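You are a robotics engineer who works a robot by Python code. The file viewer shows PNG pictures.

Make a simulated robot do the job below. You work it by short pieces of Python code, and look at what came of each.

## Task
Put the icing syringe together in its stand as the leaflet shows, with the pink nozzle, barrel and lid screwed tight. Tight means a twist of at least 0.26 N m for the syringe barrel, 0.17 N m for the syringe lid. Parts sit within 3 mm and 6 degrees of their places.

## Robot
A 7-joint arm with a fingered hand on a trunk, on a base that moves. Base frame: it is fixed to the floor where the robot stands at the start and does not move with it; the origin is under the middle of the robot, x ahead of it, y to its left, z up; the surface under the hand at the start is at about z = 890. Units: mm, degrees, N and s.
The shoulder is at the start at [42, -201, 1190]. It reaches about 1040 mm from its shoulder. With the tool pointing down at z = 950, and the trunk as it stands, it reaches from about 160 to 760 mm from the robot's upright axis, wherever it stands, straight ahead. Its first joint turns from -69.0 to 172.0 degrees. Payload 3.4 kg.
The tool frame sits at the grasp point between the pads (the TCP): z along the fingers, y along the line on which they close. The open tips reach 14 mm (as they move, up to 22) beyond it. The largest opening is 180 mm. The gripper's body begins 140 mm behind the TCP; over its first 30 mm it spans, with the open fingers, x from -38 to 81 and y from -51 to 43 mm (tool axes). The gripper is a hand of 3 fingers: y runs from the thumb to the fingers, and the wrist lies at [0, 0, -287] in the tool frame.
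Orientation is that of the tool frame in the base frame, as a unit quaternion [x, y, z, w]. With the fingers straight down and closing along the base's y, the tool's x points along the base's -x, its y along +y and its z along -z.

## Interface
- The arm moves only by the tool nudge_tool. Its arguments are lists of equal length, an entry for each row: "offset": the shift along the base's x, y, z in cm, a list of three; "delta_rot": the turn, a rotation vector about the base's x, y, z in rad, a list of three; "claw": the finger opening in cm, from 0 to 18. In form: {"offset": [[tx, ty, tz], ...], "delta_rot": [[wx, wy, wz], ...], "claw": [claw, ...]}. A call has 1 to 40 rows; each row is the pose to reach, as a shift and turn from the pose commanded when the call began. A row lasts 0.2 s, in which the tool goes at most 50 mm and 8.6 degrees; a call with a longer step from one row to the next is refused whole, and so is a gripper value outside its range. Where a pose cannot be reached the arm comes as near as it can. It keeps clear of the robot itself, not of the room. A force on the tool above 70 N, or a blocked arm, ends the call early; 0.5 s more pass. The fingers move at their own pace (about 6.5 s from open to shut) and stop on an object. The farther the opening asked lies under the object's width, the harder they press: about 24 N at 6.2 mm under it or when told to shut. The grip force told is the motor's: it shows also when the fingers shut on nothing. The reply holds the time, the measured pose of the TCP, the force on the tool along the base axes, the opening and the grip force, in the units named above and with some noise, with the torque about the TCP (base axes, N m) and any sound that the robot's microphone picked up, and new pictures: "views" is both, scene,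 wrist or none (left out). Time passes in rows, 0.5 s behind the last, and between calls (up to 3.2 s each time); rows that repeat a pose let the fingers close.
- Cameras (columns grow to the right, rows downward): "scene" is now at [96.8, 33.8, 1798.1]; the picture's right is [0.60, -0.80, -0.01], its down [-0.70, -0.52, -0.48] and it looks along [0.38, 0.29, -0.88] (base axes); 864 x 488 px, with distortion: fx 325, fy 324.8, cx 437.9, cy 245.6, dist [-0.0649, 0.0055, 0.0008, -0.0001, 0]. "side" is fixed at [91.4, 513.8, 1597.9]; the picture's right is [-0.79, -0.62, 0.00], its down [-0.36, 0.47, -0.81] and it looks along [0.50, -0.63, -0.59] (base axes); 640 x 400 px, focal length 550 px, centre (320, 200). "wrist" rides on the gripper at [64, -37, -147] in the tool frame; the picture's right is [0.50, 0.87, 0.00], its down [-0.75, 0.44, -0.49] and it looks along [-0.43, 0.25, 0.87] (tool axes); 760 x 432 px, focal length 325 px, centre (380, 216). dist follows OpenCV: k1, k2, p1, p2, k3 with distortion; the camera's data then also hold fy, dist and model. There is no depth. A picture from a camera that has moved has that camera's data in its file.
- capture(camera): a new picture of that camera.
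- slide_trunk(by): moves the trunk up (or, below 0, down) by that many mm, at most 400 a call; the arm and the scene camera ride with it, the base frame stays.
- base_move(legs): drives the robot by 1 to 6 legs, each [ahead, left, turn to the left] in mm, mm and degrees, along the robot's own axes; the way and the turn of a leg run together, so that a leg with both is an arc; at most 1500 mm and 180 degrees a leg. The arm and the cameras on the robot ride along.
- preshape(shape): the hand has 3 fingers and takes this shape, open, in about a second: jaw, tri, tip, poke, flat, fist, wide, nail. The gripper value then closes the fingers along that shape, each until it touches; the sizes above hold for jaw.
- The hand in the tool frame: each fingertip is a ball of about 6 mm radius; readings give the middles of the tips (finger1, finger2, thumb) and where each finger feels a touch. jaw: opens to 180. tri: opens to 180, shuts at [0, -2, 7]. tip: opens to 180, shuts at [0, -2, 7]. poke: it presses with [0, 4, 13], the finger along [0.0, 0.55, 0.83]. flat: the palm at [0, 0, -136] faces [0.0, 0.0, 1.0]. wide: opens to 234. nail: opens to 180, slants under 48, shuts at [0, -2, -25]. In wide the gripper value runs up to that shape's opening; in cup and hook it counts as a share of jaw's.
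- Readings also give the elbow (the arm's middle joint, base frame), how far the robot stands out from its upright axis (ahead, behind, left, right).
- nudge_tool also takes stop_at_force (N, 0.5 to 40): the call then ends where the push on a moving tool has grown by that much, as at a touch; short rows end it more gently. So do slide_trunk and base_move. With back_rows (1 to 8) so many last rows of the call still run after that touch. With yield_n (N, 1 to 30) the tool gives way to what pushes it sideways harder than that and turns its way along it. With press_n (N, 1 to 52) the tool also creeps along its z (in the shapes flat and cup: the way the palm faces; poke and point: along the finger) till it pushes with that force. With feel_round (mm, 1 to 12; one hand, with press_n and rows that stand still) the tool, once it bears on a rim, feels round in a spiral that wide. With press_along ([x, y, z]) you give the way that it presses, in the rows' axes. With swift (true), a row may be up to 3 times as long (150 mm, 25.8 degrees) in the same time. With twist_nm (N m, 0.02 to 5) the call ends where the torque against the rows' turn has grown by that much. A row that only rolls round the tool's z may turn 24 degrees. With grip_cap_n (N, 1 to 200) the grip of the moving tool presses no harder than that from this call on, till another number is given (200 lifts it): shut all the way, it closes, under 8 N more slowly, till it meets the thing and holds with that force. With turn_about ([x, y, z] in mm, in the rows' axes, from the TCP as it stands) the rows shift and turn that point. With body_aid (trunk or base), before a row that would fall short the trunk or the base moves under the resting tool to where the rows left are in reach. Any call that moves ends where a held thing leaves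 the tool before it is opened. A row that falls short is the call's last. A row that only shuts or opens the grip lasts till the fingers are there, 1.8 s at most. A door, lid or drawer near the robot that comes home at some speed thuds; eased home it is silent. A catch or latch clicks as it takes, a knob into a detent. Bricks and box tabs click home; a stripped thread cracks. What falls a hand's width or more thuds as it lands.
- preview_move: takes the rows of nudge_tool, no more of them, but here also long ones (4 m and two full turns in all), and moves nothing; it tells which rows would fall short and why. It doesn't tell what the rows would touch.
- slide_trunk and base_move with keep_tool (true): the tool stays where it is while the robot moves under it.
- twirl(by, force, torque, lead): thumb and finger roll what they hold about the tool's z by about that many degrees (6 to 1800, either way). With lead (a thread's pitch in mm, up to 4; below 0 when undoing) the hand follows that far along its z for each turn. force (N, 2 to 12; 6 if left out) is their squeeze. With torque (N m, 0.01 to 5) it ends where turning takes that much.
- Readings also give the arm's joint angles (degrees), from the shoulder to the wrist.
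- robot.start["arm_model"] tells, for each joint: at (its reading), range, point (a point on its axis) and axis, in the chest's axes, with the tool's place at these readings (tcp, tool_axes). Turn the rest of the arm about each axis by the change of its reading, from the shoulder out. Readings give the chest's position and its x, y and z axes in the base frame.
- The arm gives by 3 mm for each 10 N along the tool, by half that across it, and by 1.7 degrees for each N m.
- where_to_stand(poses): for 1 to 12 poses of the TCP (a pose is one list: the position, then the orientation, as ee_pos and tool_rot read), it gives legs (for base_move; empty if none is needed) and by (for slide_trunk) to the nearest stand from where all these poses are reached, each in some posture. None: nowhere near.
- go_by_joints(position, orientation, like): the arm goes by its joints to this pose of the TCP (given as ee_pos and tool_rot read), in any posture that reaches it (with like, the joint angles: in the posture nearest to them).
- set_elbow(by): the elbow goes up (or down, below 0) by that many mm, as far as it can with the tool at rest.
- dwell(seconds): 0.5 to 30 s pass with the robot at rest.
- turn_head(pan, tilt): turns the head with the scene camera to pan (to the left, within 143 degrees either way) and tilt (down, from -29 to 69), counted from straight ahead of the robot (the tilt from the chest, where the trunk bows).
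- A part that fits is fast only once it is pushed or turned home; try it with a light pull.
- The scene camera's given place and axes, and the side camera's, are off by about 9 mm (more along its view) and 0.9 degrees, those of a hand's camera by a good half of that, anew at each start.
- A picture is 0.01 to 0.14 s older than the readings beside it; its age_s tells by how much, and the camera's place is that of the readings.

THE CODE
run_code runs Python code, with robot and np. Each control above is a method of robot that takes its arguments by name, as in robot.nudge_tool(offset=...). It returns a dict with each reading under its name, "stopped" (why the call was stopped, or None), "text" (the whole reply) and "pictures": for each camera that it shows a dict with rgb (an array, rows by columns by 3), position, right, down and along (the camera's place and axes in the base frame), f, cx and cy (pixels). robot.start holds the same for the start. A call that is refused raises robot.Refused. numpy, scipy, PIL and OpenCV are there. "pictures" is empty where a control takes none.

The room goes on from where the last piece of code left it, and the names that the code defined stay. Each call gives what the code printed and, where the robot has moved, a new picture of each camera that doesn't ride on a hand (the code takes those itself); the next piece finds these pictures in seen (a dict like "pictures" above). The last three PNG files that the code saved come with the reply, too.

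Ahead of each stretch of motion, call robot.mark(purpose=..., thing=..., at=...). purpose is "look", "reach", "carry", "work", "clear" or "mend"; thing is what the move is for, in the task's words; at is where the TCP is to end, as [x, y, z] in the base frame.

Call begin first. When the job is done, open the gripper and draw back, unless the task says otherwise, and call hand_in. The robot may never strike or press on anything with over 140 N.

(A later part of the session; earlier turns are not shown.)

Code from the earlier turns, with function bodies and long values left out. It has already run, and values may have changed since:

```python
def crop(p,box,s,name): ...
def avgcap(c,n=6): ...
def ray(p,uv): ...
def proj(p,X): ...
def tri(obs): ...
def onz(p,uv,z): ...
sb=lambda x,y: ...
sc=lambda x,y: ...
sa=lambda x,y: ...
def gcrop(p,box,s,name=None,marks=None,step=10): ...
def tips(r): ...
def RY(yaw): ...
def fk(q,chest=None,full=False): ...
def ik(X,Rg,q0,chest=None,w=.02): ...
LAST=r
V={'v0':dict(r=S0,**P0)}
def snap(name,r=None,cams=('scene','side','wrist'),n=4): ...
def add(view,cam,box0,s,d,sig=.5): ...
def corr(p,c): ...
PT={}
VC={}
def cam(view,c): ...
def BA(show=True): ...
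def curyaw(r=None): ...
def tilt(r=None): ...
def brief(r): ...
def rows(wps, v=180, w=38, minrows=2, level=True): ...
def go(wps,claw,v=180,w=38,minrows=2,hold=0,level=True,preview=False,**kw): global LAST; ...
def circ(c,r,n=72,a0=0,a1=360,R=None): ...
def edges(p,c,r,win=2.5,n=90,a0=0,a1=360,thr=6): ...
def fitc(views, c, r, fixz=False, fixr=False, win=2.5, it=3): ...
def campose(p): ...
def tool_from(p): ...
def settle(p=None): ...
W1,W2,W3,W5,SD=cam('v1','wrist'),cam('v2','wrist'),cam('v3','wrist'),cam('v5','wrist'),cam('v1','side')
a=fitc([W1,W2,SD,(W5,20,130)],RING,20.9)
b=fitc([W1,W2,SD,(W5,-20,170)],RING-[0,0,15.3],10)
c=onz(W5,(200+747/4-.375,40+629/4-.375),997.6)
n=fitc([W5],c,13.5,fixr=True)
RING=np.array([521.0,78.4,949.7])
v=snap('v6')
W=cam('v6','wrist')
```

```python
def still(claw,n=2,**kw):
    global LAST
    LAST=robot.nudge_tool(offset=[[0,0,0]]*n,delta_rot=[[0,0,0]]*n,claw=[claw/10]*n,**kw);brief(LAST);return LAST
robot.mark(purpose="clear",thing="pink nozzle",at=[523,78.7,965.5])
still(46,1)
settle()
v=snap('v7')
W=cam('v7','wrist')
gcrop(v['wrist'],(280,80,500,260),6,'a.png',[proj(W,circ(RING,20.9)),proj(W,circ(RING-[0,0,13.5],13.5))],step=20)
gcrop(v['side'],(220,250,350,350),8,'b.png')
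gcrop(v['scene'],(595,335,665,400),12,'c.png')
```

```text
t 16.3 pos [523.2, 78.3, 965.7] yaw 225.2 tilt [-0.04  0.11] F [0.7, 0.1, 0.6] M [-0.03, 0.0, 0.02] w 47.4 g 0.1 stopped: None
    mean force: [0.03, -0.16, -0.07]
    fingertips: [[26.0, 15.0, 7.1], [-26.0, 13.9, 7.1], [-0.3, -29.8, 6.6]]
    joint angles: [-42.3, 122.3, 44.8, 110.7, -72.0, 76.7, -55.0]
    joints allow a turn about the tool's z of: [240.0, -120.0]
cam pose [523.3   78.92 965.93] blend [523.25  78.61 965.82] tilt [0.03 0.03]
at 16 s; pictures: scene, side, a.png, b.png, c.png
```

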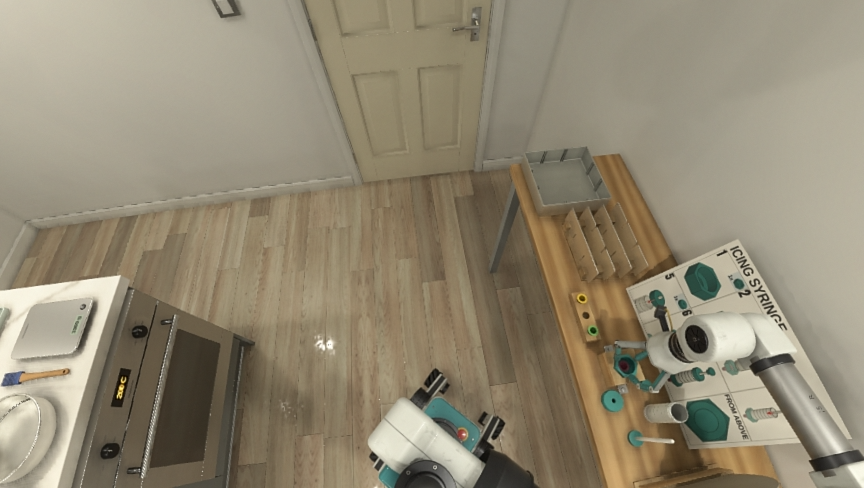

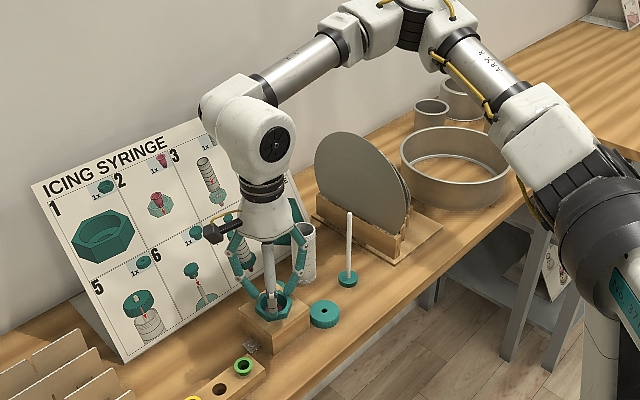

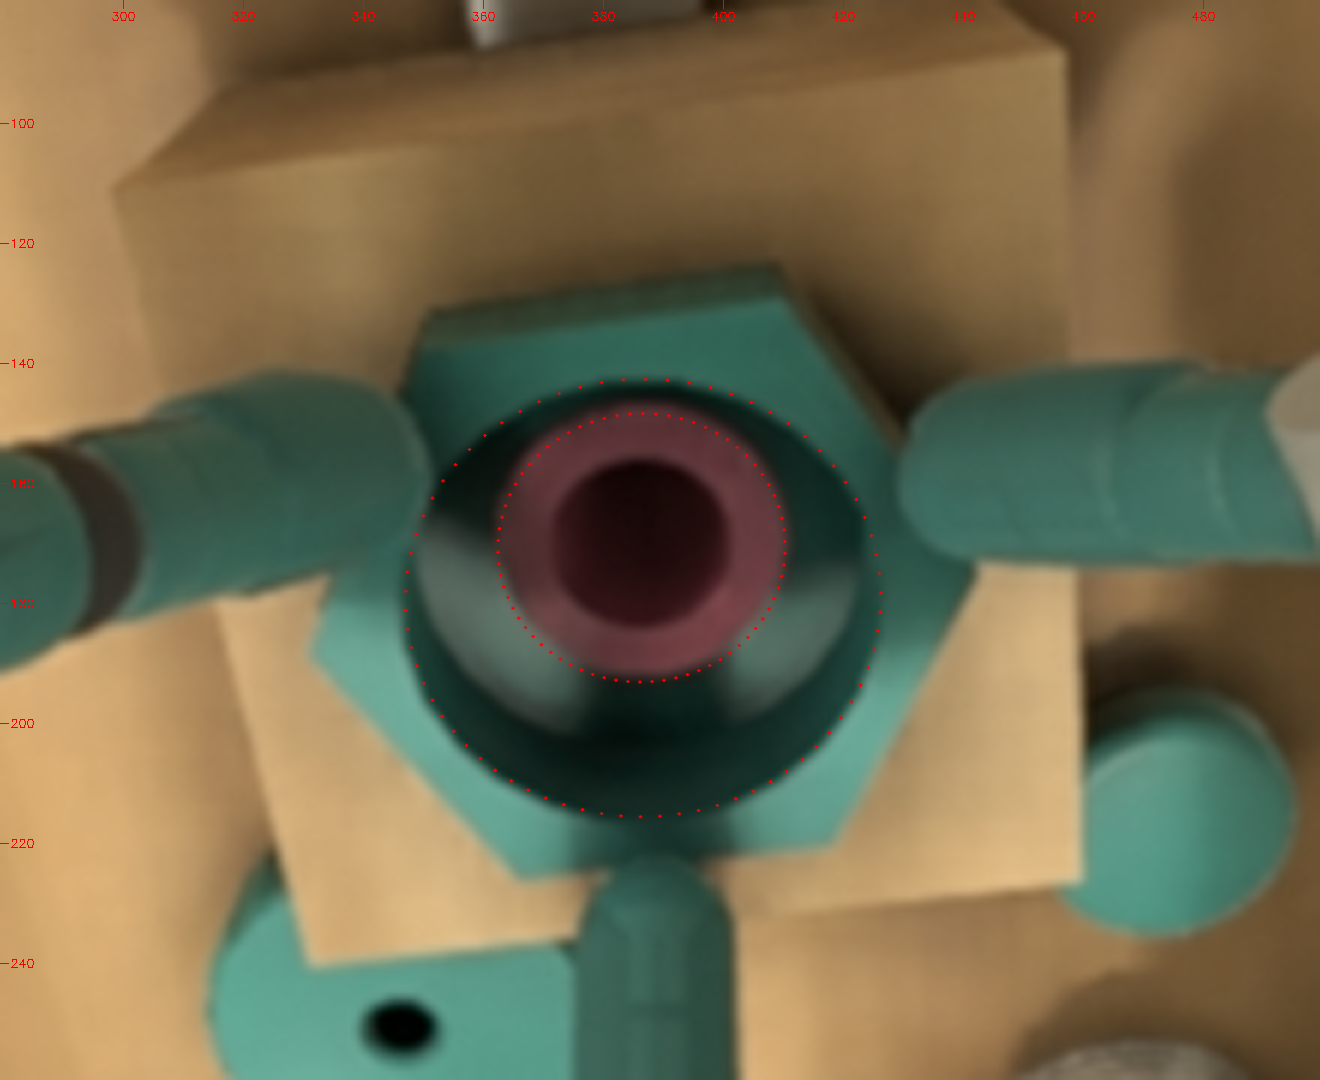

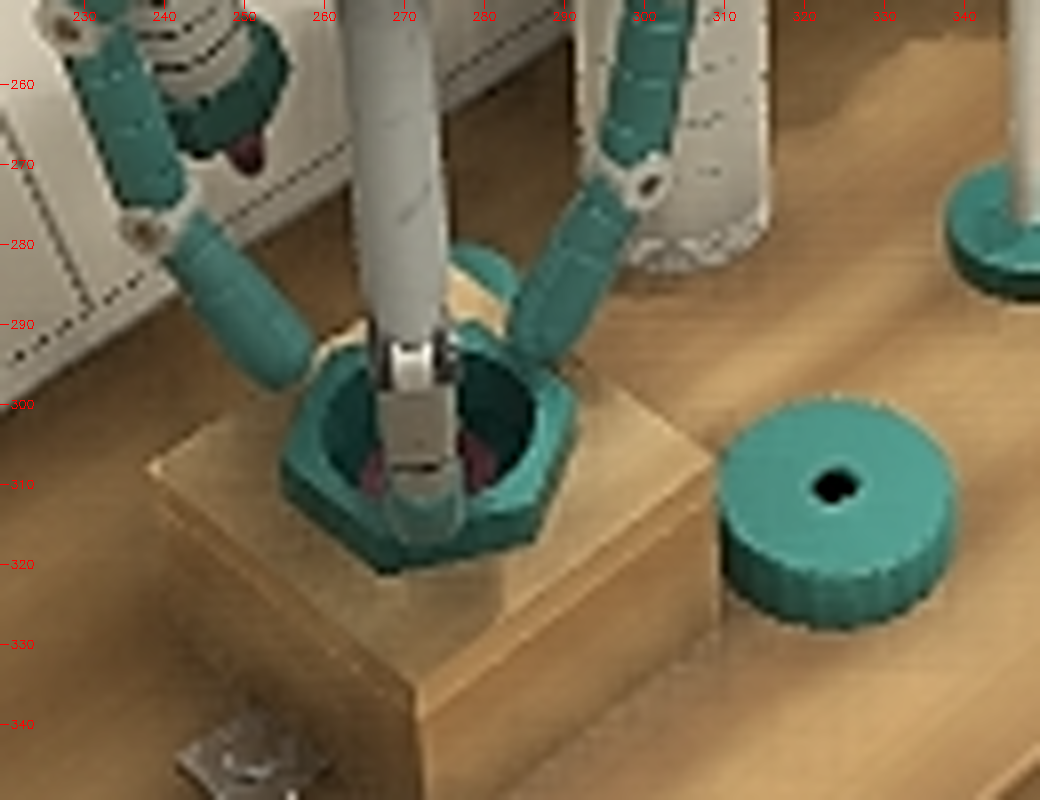

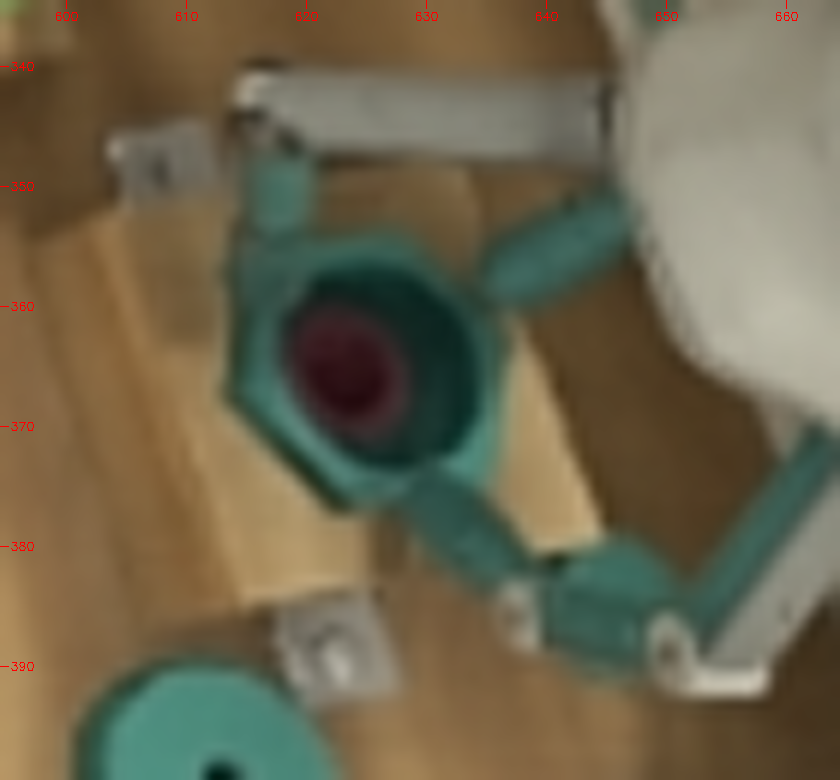

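```python
add('v7','wrist',(280,80),6,{'st1':(1068,51),'st2':(111,188),'st3':(310,968),'st4':(1084,882),'lid':(401,1027)})
BA(False)
W1,W2,W7,SD,SC=cam('v1','wrist'),cam('v2','wrist'),cam('v7','wrist'),cam('v1','side'),cam('v1','scene')
print('ring',fitc([W1,W2,W7,SD],RING,20.9))
print('noz',fitc([W7,cam('v7','scene')],RING-[0,0,13.5],13.5,fixr=True))
print('barrel',PT['barrel'],fitc([W1,W2,SD,SC],PT['barrel'],17.7,win=1.5))
robot.mark(purpose="reach",thing="syringe barrel",at=[560,-46,970])
go([(524,72,1005,230),(545,5,1036,245),(560,-46,1022,256),(560,-46,970,256)],62,v=140)
settle()
v=snap('v8')
W=cam('v8','wrist')
gcrop(v['wrist'],(200,60,600,360),4,'a.png',[proj(W,circ(PT['barrel'],17.7)),proj(W,circ([*PT['barrel'][:2],888],20)),proj(W,PT['rodtop'])],step=20)
gcrop(v['side'],(230,170,380,350),6,'b.png',[proj(cam('v8','side'),tips(LAST))])
gcrop(v['wrist'],(0,0,760,432),2,'c.png',[proj(W,PT[n]) for n in PT],step=50)
```

```text
ring (array([520.98,  78.38, 949.83,  20.95]), 0.22, [90, 75, 86, 90])
noz (array([521.32,  79.34, 936.03,  13.5 ]), 0.2, [90, 60])
barrel [560.16 -46.59 998.48] (array([559.94, -45.89, 999.8 ,  18.15]), 0.21, [90, 89, 84, 80])
t 18.7 pos [559.8, -44.9, 968.3] yaw 255.9 tilt [-0.18 -0.14] F [0.4, 0.0, 0.1] M [0.01, 0.01, 0.01] w 62.7 g 0.0 stopped: None
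    fingertips: [[32.2, 19.4, 6.9], [-31.8, 17.9, 6.8], [0.3, -37.1, 6.9]]
    joint angles: [-32.2, 100.8, 41.2, 112.0, -80.7, 90.9, -98.9]
    joints allow a turn about the tool's z of: [270.0, -70.0]
cam pose [560.1  -44.19 967.36] blend [559.95 -44.54 967.83] tilt [-0.04 -0.19]
at 19 s; pictures: scene, side, a.png, b.png, c.png
```

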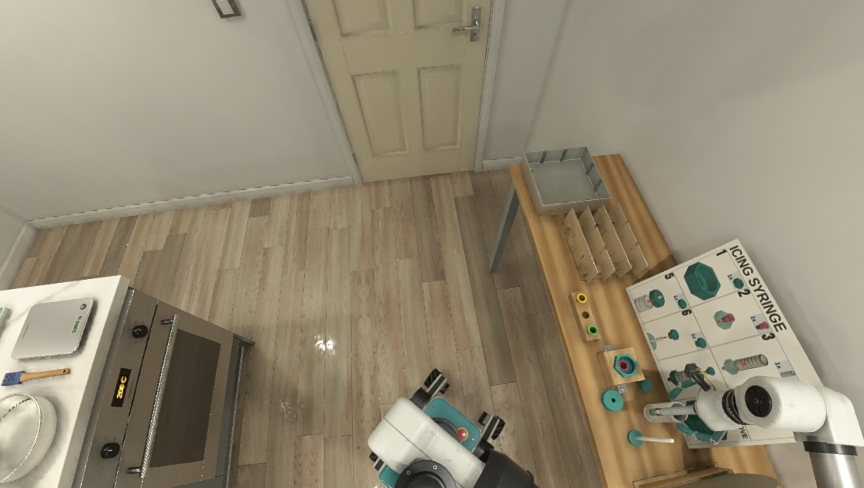

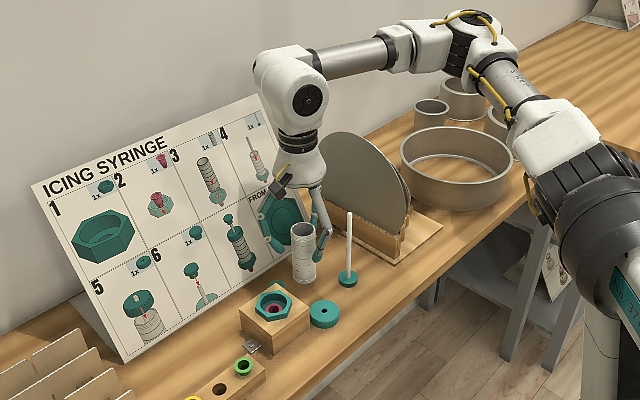

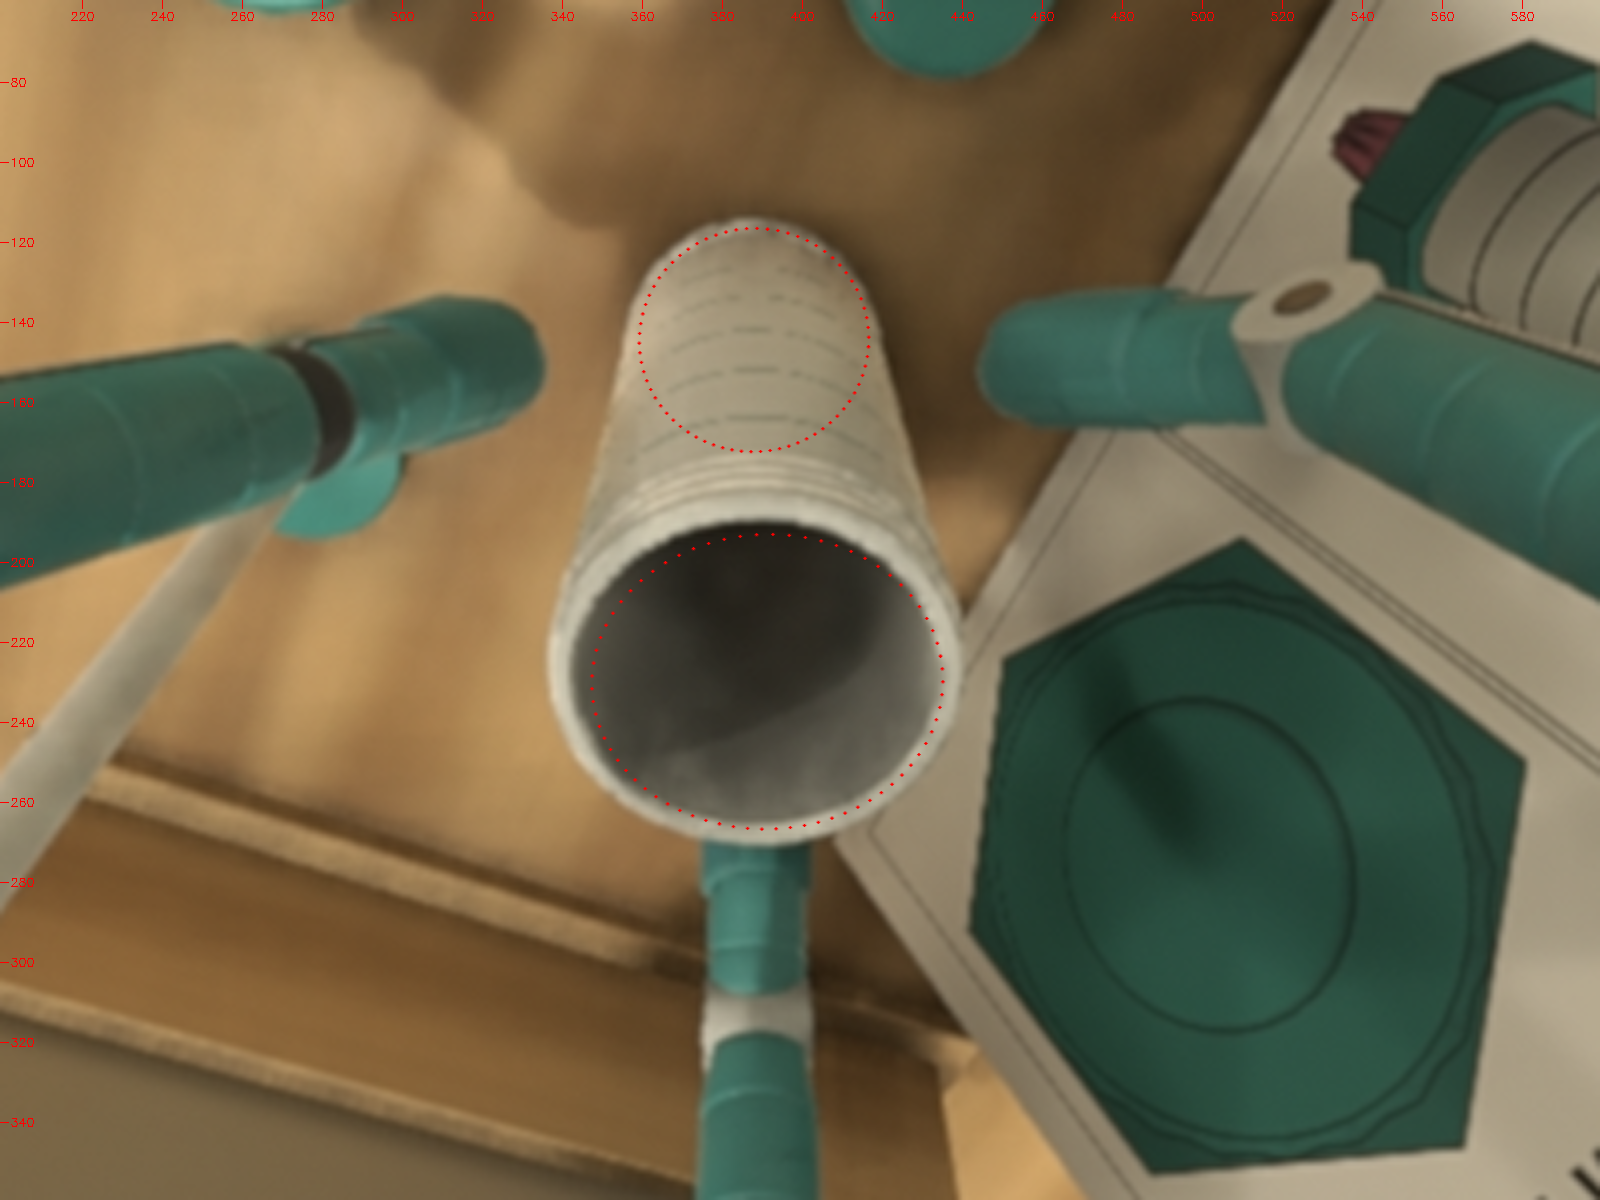

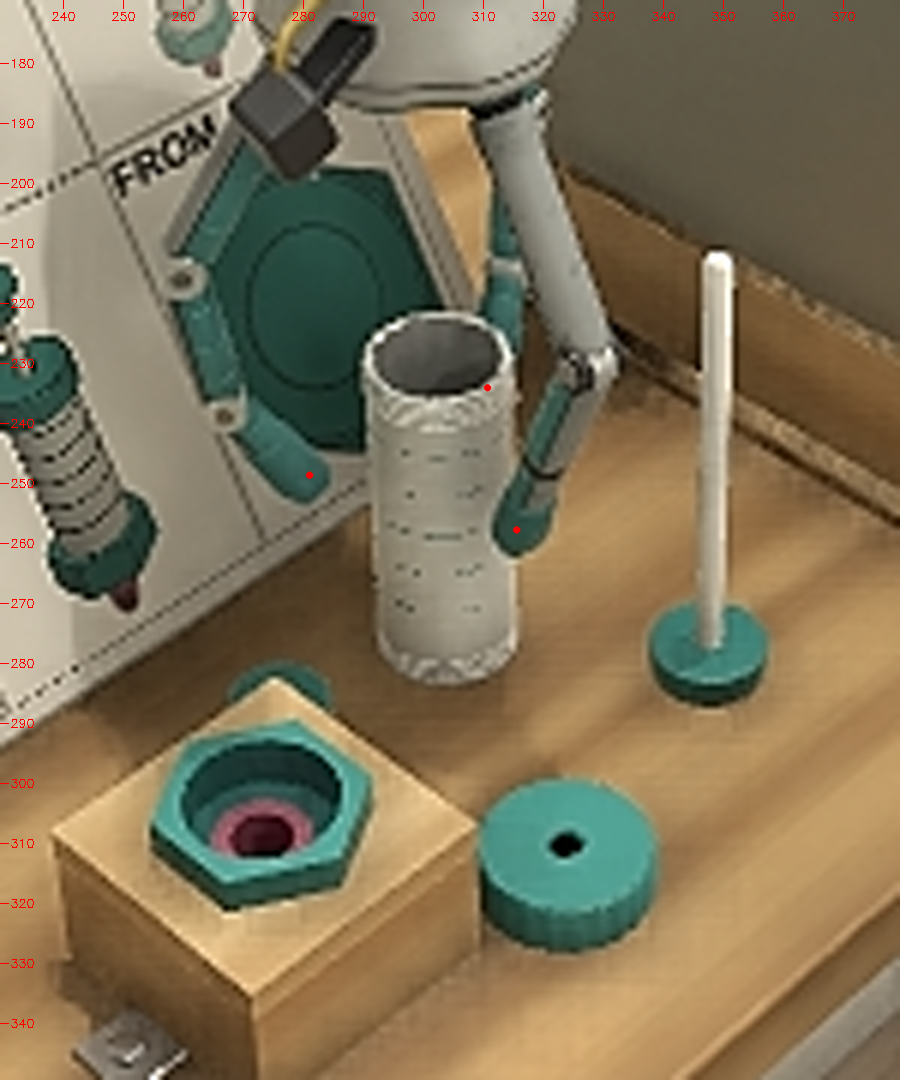

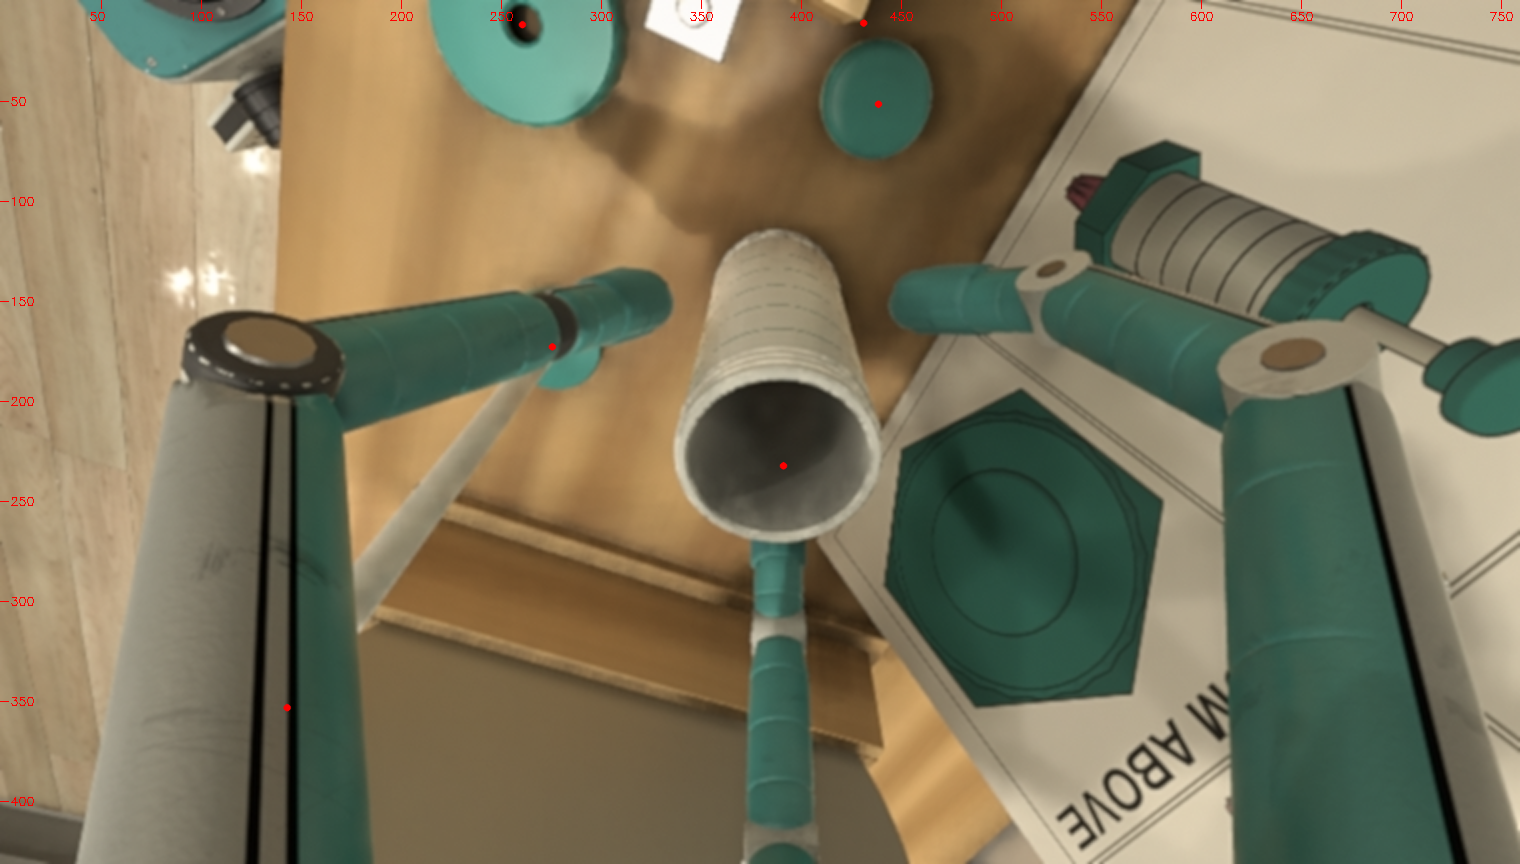

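```python
add('v8','wrist',(0,0),2,{'lid':(523,23),'knob':(877,100),'st4':(863,20)},.7)
BA(False)
W8=cam('v8','wrist')
x=fitc([W8],[559,-45,999.5],18.3,fixz=True,win=4);print(x)
x=fitc([W8,cam('v1','wrist'),cam('v2','wrist'),cam('v1','side')],x[0][:3],18.3,win=2);print(x)
def intool(view,X):
    # X measured with cam(view,'wrist') -> tool frame
    p=V[view]['wrist'];o1,B1=campose(cam(view,'wrist'));o2,B2=campose(cam(p,'wrist'))
    X2=o2+B2@B1.T@(np.asarray(X)-o1);t,R=tool_from(p);return R.inv().apply(X2-t),X2-t
print(intool('v8',x[0][:3]),VC['v8','wrist'])
for z in (886,888,890):
    b=fitc([(W8,40,170)],[*x[0][:2],z],20.3,fixz=True,fixr=True,win=3);print(b,intool('v8',b[0][:3]))
```

```text
(array([558.69, -45.69, 999.5 ,  18.08]), 0.22, [90])
(array([559.05, -45.71, 999.42,  18.  ]), 0.44, [74, 90, 84, 80])
(array([ -1.69,  -0.64, -31.94]), array([-1.09, -1.35, 31.94])) [ 0.01  0.15 -0.01 -0.03 -0.01  0.01]
(array([559.44, -46.31, 886.  ,  20.3 ]), 0.19, [90]) (array([-1.7 , -0.45, 81.48]), array([ -0.7 ,  -1.89, -81.48]))
(array([559.29, -45.89, 888.  ,  20.3 ]), 0.19, [90]) (array([-1.35, -0.69, 79.48]), array([ -0.86,  -1.48, -79.48]))
(array([559.14, -45.48, 890.  ,  20.3 ]), 0.19, [90]) (array([-0.99, -0.93, 77.48]), array([ -1.  ,  -1.06, -77.48]))
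at 19 s; pictures: none, as the robot has not moved
```

```python
still(0,1,grip_cap_n=200)
settle()
v=snap('v9')
W=cam('v9','wrist')
x=fitc([W],[559,-45.7,999.5],18.1,fixz=True,win=5);print(x,intool('v9',x[0][:3]))
b=fitc([(W,40,170)],[*x[0][:2],888],20.3,fixz=True,fixr=True,win=3);print(b,intool('v9',b[0][:3]))
gcrop(v['wrist'],(280,90,500,290),5,'a.png',[proj(W,circ(x[0][:3],x[0][3])),proj(W,circ(b[0][:3],20.3))],step=20)
```

```text
t 20.6 pos [559.8, -44.7, 968.0] yaw 255.9 tilt [-0.18 -0.14] F [-0.6, -1.0, 0.2] M [0.03, 0.0, 0.02] w 38.7 g 17.2 stopped: None
    mean force: [-0.23, 0.01, -0.03]
    fingertips: [[19.2, 12.2, 7.0], [-21.3, 13.3, 7.0], [-0.4, -24.5, 5.9]]
    touch: [[16.8, 11.2, 7.3], [-18.2, 10.4, 7.1], [-0.1, -21.1, 5.7]]
    joint angles: [-32.2, 100.8, 41.2, 112.0, -80.7, 90.8, -98.9]
    joints allow a turn about the tool's z of: [270.0, -70.0]
cam pose [560.03 -44.09 967.1 ] blend [559.91 -44.39 967.55] tilt [-0.05 -0.17]
(array([559.01, -44.75, 999.5 ,  18.07]), 0.28, [89]) (array([ -0.99,  -0.75, -32.4 ]), array([-1.02, -0.66, 32.4 ]))
(array([557.7 , -43.87, 888.  ,  20.3 ]), 0.39, [86]) (array([-0.11, -2.5 , 79.1 ]), array([ -2.33,   0.22, -79.1 ]))
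at 21 s; pictures: scene, side, a.png
```

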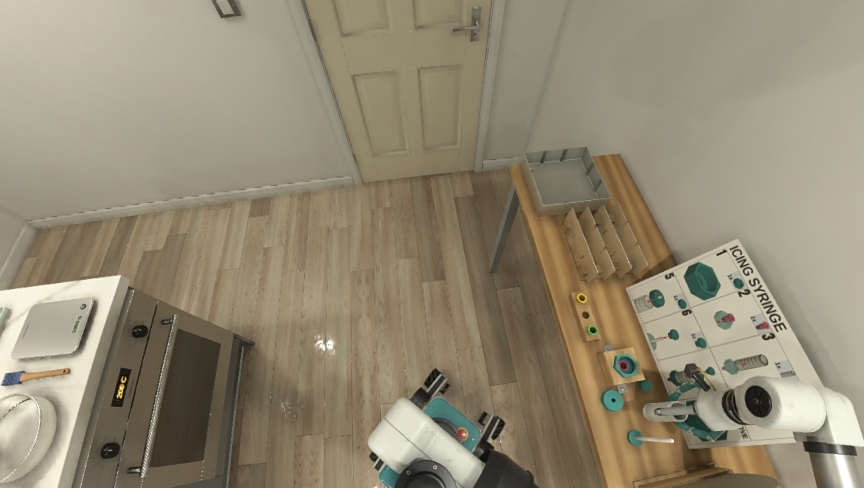

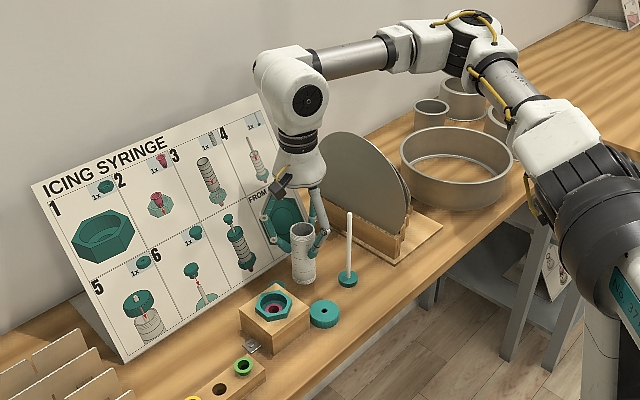

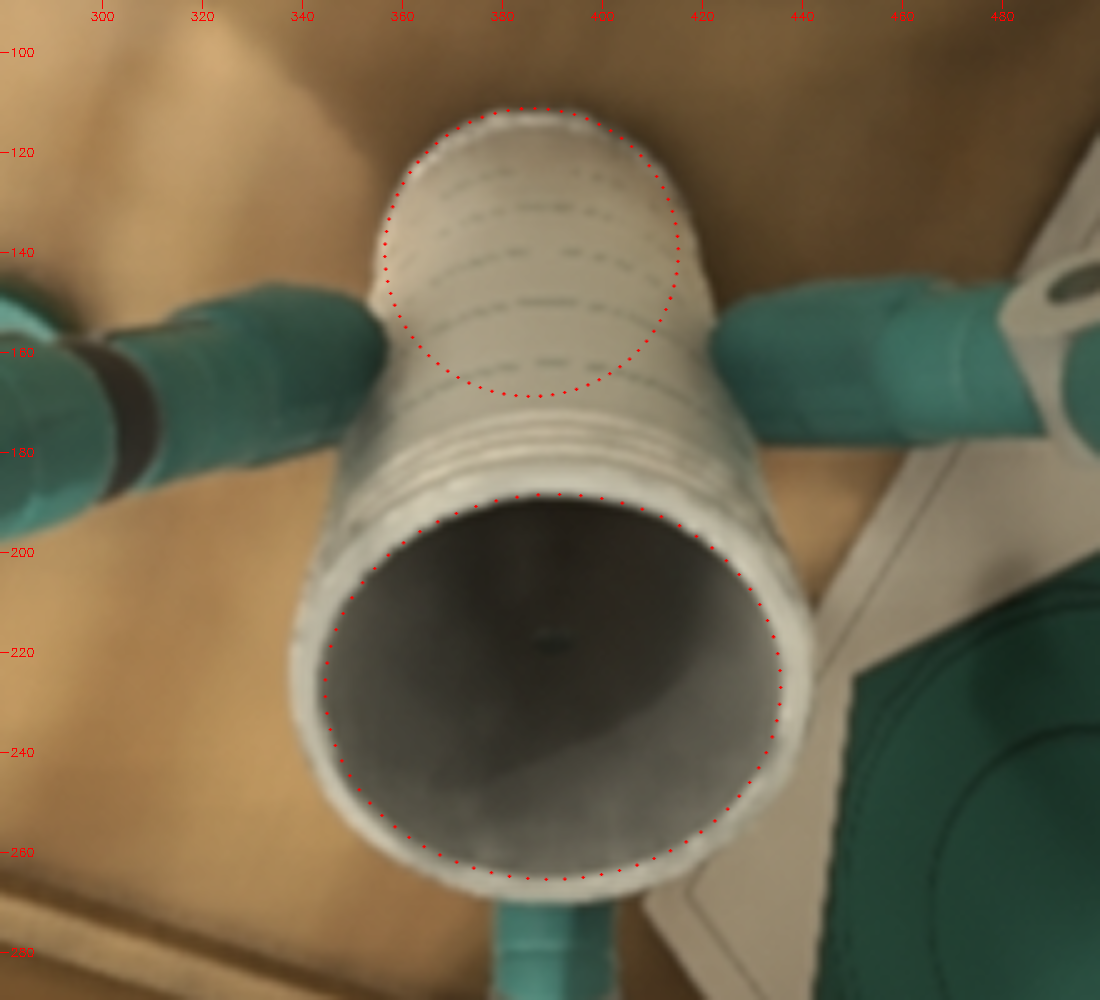

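```python
robot.mark(purpose="carry",thing="syringe barrel",at=[521,78.4,1022])
path=[(560,-43,1015,260),(545,10,1050,292),(522,80,1037,330)]
go(path,0,v=130,preview=True)
go(path,0,v=130)
settle()
v=snap('v10')
W=cam('v10','wrist');t,R=tool_from(v['wrist'])
x=fitc([W],t+R.apply([-1,-.75,-32.4]),18.1,fixz=True,win=5);print(x,intool('v10',x[0][:3]))
b=fitc([(W,115,245)],t+R.apply([0,-2.5,79.1]),20.3,fixz=True,fixr=True,win=3);print(b,intool('v10',b[0][:3]))
gcrop(v['wrist'],(280,50,500,290),5,'a.png',[proj(W,circ(x[0][:3],x[0][3])),proj(W,circ(b[0][:3],20.3,24)),proj(W,circ(RING,20.9,24))]+[proj(W,PT[n]) for n in PT],step=20)
SD=cam('v10','side')
gcrop(v['side'],(230,220,330,340),9,'b.png',[proj(SD,circ(x[0][:3],x[0][3],24)),proj(SD,circ(b[0][:3],20.3,24))])
```

```text
14 every row is in reach
fingertips at the last pose, as now bent (base frame): [[509.0, 99.0, 1031.0], [545.0, 80.0, 1031.0], [509.0, 58.0, 1032.0]]
t 23.8 pos [520.2, 79.2, 1039.9] yaw 330.1 tilt [-0.08  0.14] F [0.2, -0.1, 0.5] M [0.01, -0.01, -0.02] w 39.0 g 16.7 stopped: None
    fingertips: [[19.2, 12.2, 7.0], [-21.3, 13.3, 7.0], [-0.6, -25.0, 6.6]]
    touch: [[17.2, 10.0, 7.3], [-17.8, 9.4, 7.4], [0.3, -21.1, 6.5]]
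    joint angles: [-40.5, 121.4, 53.6, 108.0, -68.2, 87.4, -160.3]
    joints allow a turn about the tool's z of: [350.0, -10.0]
cam pose [ 520.73   79.16 1039.57] blend [ 520.47   79.18 1039.74] tilt [-0.1   0.16]
(array([ 521.  ,   77.77, 1071.97,   18.11]), 0.24, [88]) (array([ -0.82,  -1.02, -32.4 ]), array([ 0.27, -1.39, 32.4 ]))
(array([519.25,  78.11, 960.47,  20.3 ]), 0.09, [90]) (array([ 0.5 , -1.78, 79.1 ]), array([ -1.48,  -1.05, -79.1 ]))
at 24 s; pictures: scene, side, a.png, b.png
```

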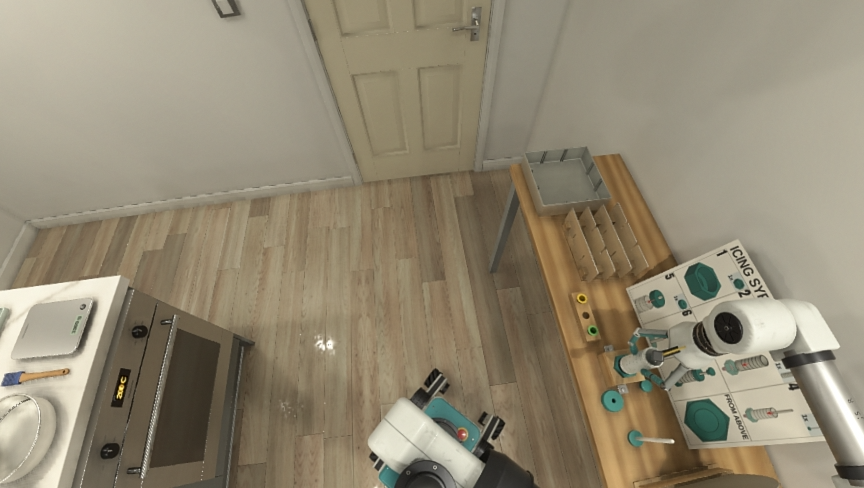

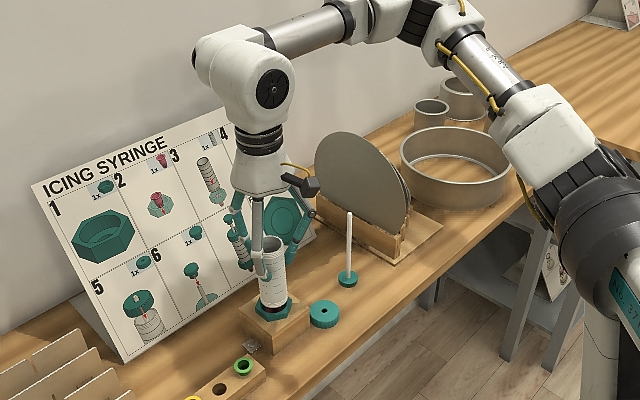

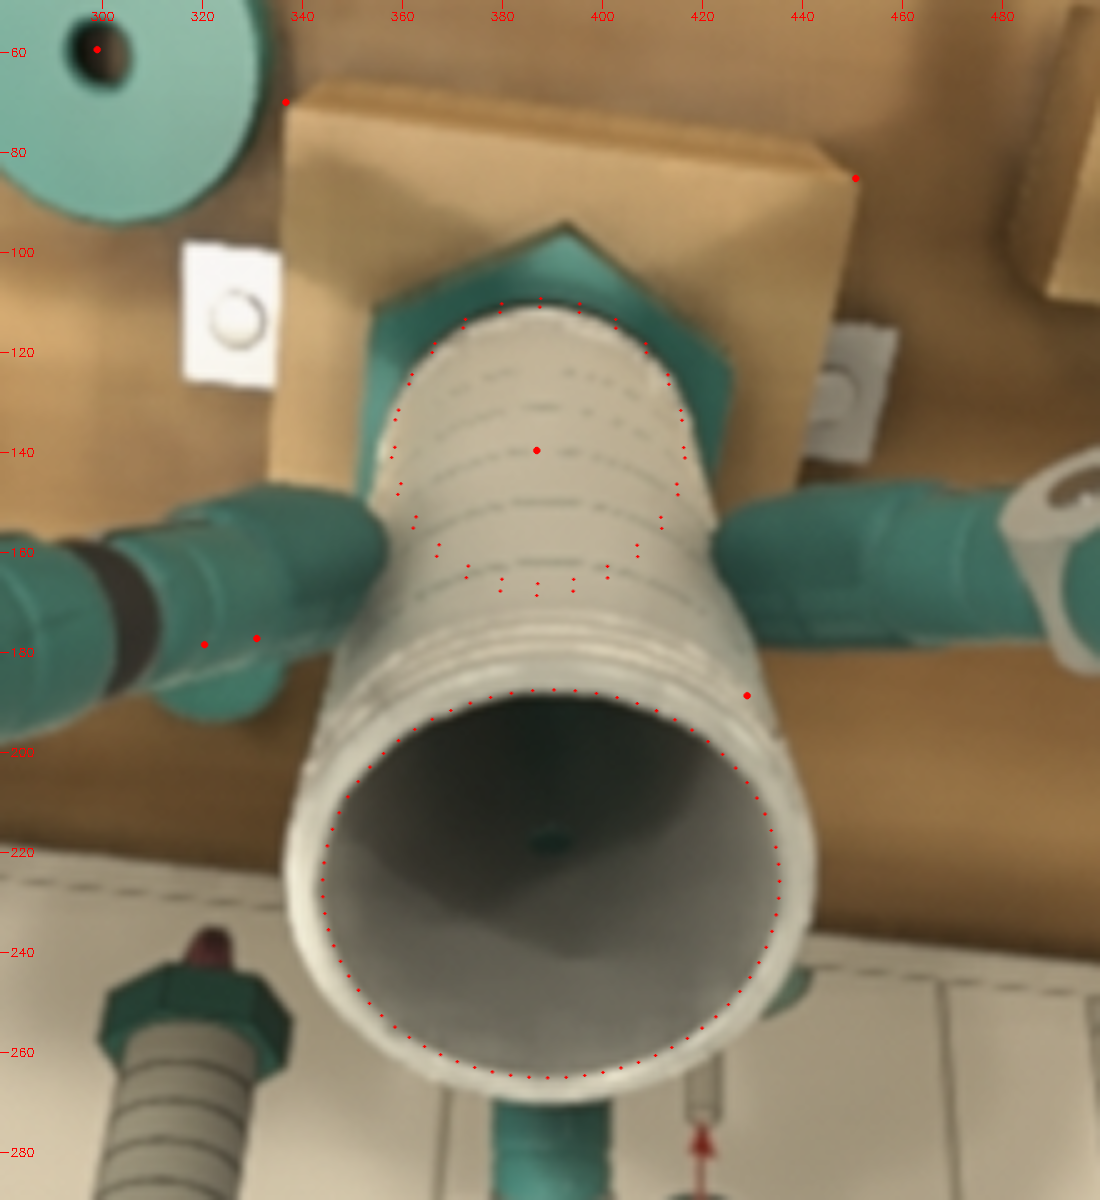

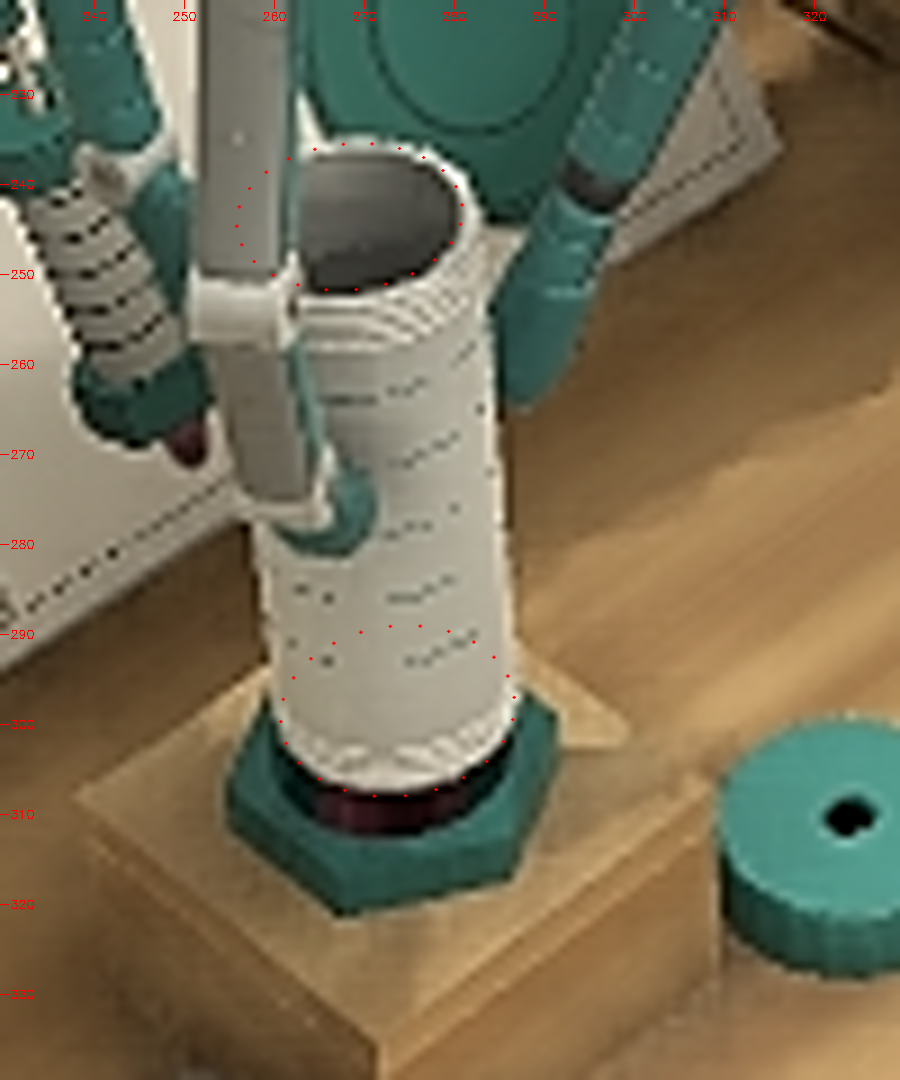

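```python
go([(521.9,79.4,1034,330),(521.9,79.4,1015,330)],0,v=15,stop_at_force=4,level=False)
settle()
def barrelview(name):
    v=snap(name)
    W=cam(name,'wrist');t,R=tool_from(v['wrist'])
    x=fitc([W],t+R.apply([-1,-.75,-32.4]),18.08,fixr=True,win=6);print('top',x,intool(name,x[0][:3]))
    gcrop(v['wrist'],(280,50,500,290),5,'a.png',[proj(W,circ(x[0][:3],x[0][3])),proj(W,circ(RING,20.9,24))]+[proj(W,PT[n]) for n in PT],step=20)
    SD=cam(name,'side')
    gcrop(v['side'],(230,220,330,340),9,'b.png',[proj(SD,circ(x[0][:3],x[0][3],24)),proj(SD,circ(RING,20.9,24))])
barrelview('v11')
```

```text
t 26.3 pos [521.8, 79.3, 1019.0] yaw 330.1 tilt [-0.19  0.17] F [-0.2, -0.1, -0.6] M [0.0, 0.04, -0.05] w 39.7 g 20.7 stopped: stopped in row 10: the force on the tool changed by as much as was asked; the commanded pose now lies on the row's line, as far along as the tool got
    fingertips: [[20.0, 11.8, 6.5], [-21.2, 11.8, 5.6], [-0.6, -25.0, 6.6]]
    touch: [[17.4, 9.9, 5.2], [-18.3, 10.1, 5.8], [0.0, -22.6, 6.0]]
    joint angles: [-41.8, 121.2, 52.3, 108.6, -69.6, 85.1, -160.3]
    joints allow a turn about the tool's z of: [350.0, -10.0]
    stopped in row 10: the force on the tool changed by as much as was asked; the commanded pose now lies on the row's line, as far along as the tool got
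cam pose [ 522.28   79.98 1017.1 ] blend [ 522.04   79.64 1018.05] tilt [-0.14  0.12]
top (array([ 521.69,   77.94, 1050.33,   18.08]), 0.25, [89]) (array([ -0.44,  -2.05, -33.24]), array([-0.59, -2.04, 33.23]))
at 26 s; pictures: scene, side, a.png, b.png
```

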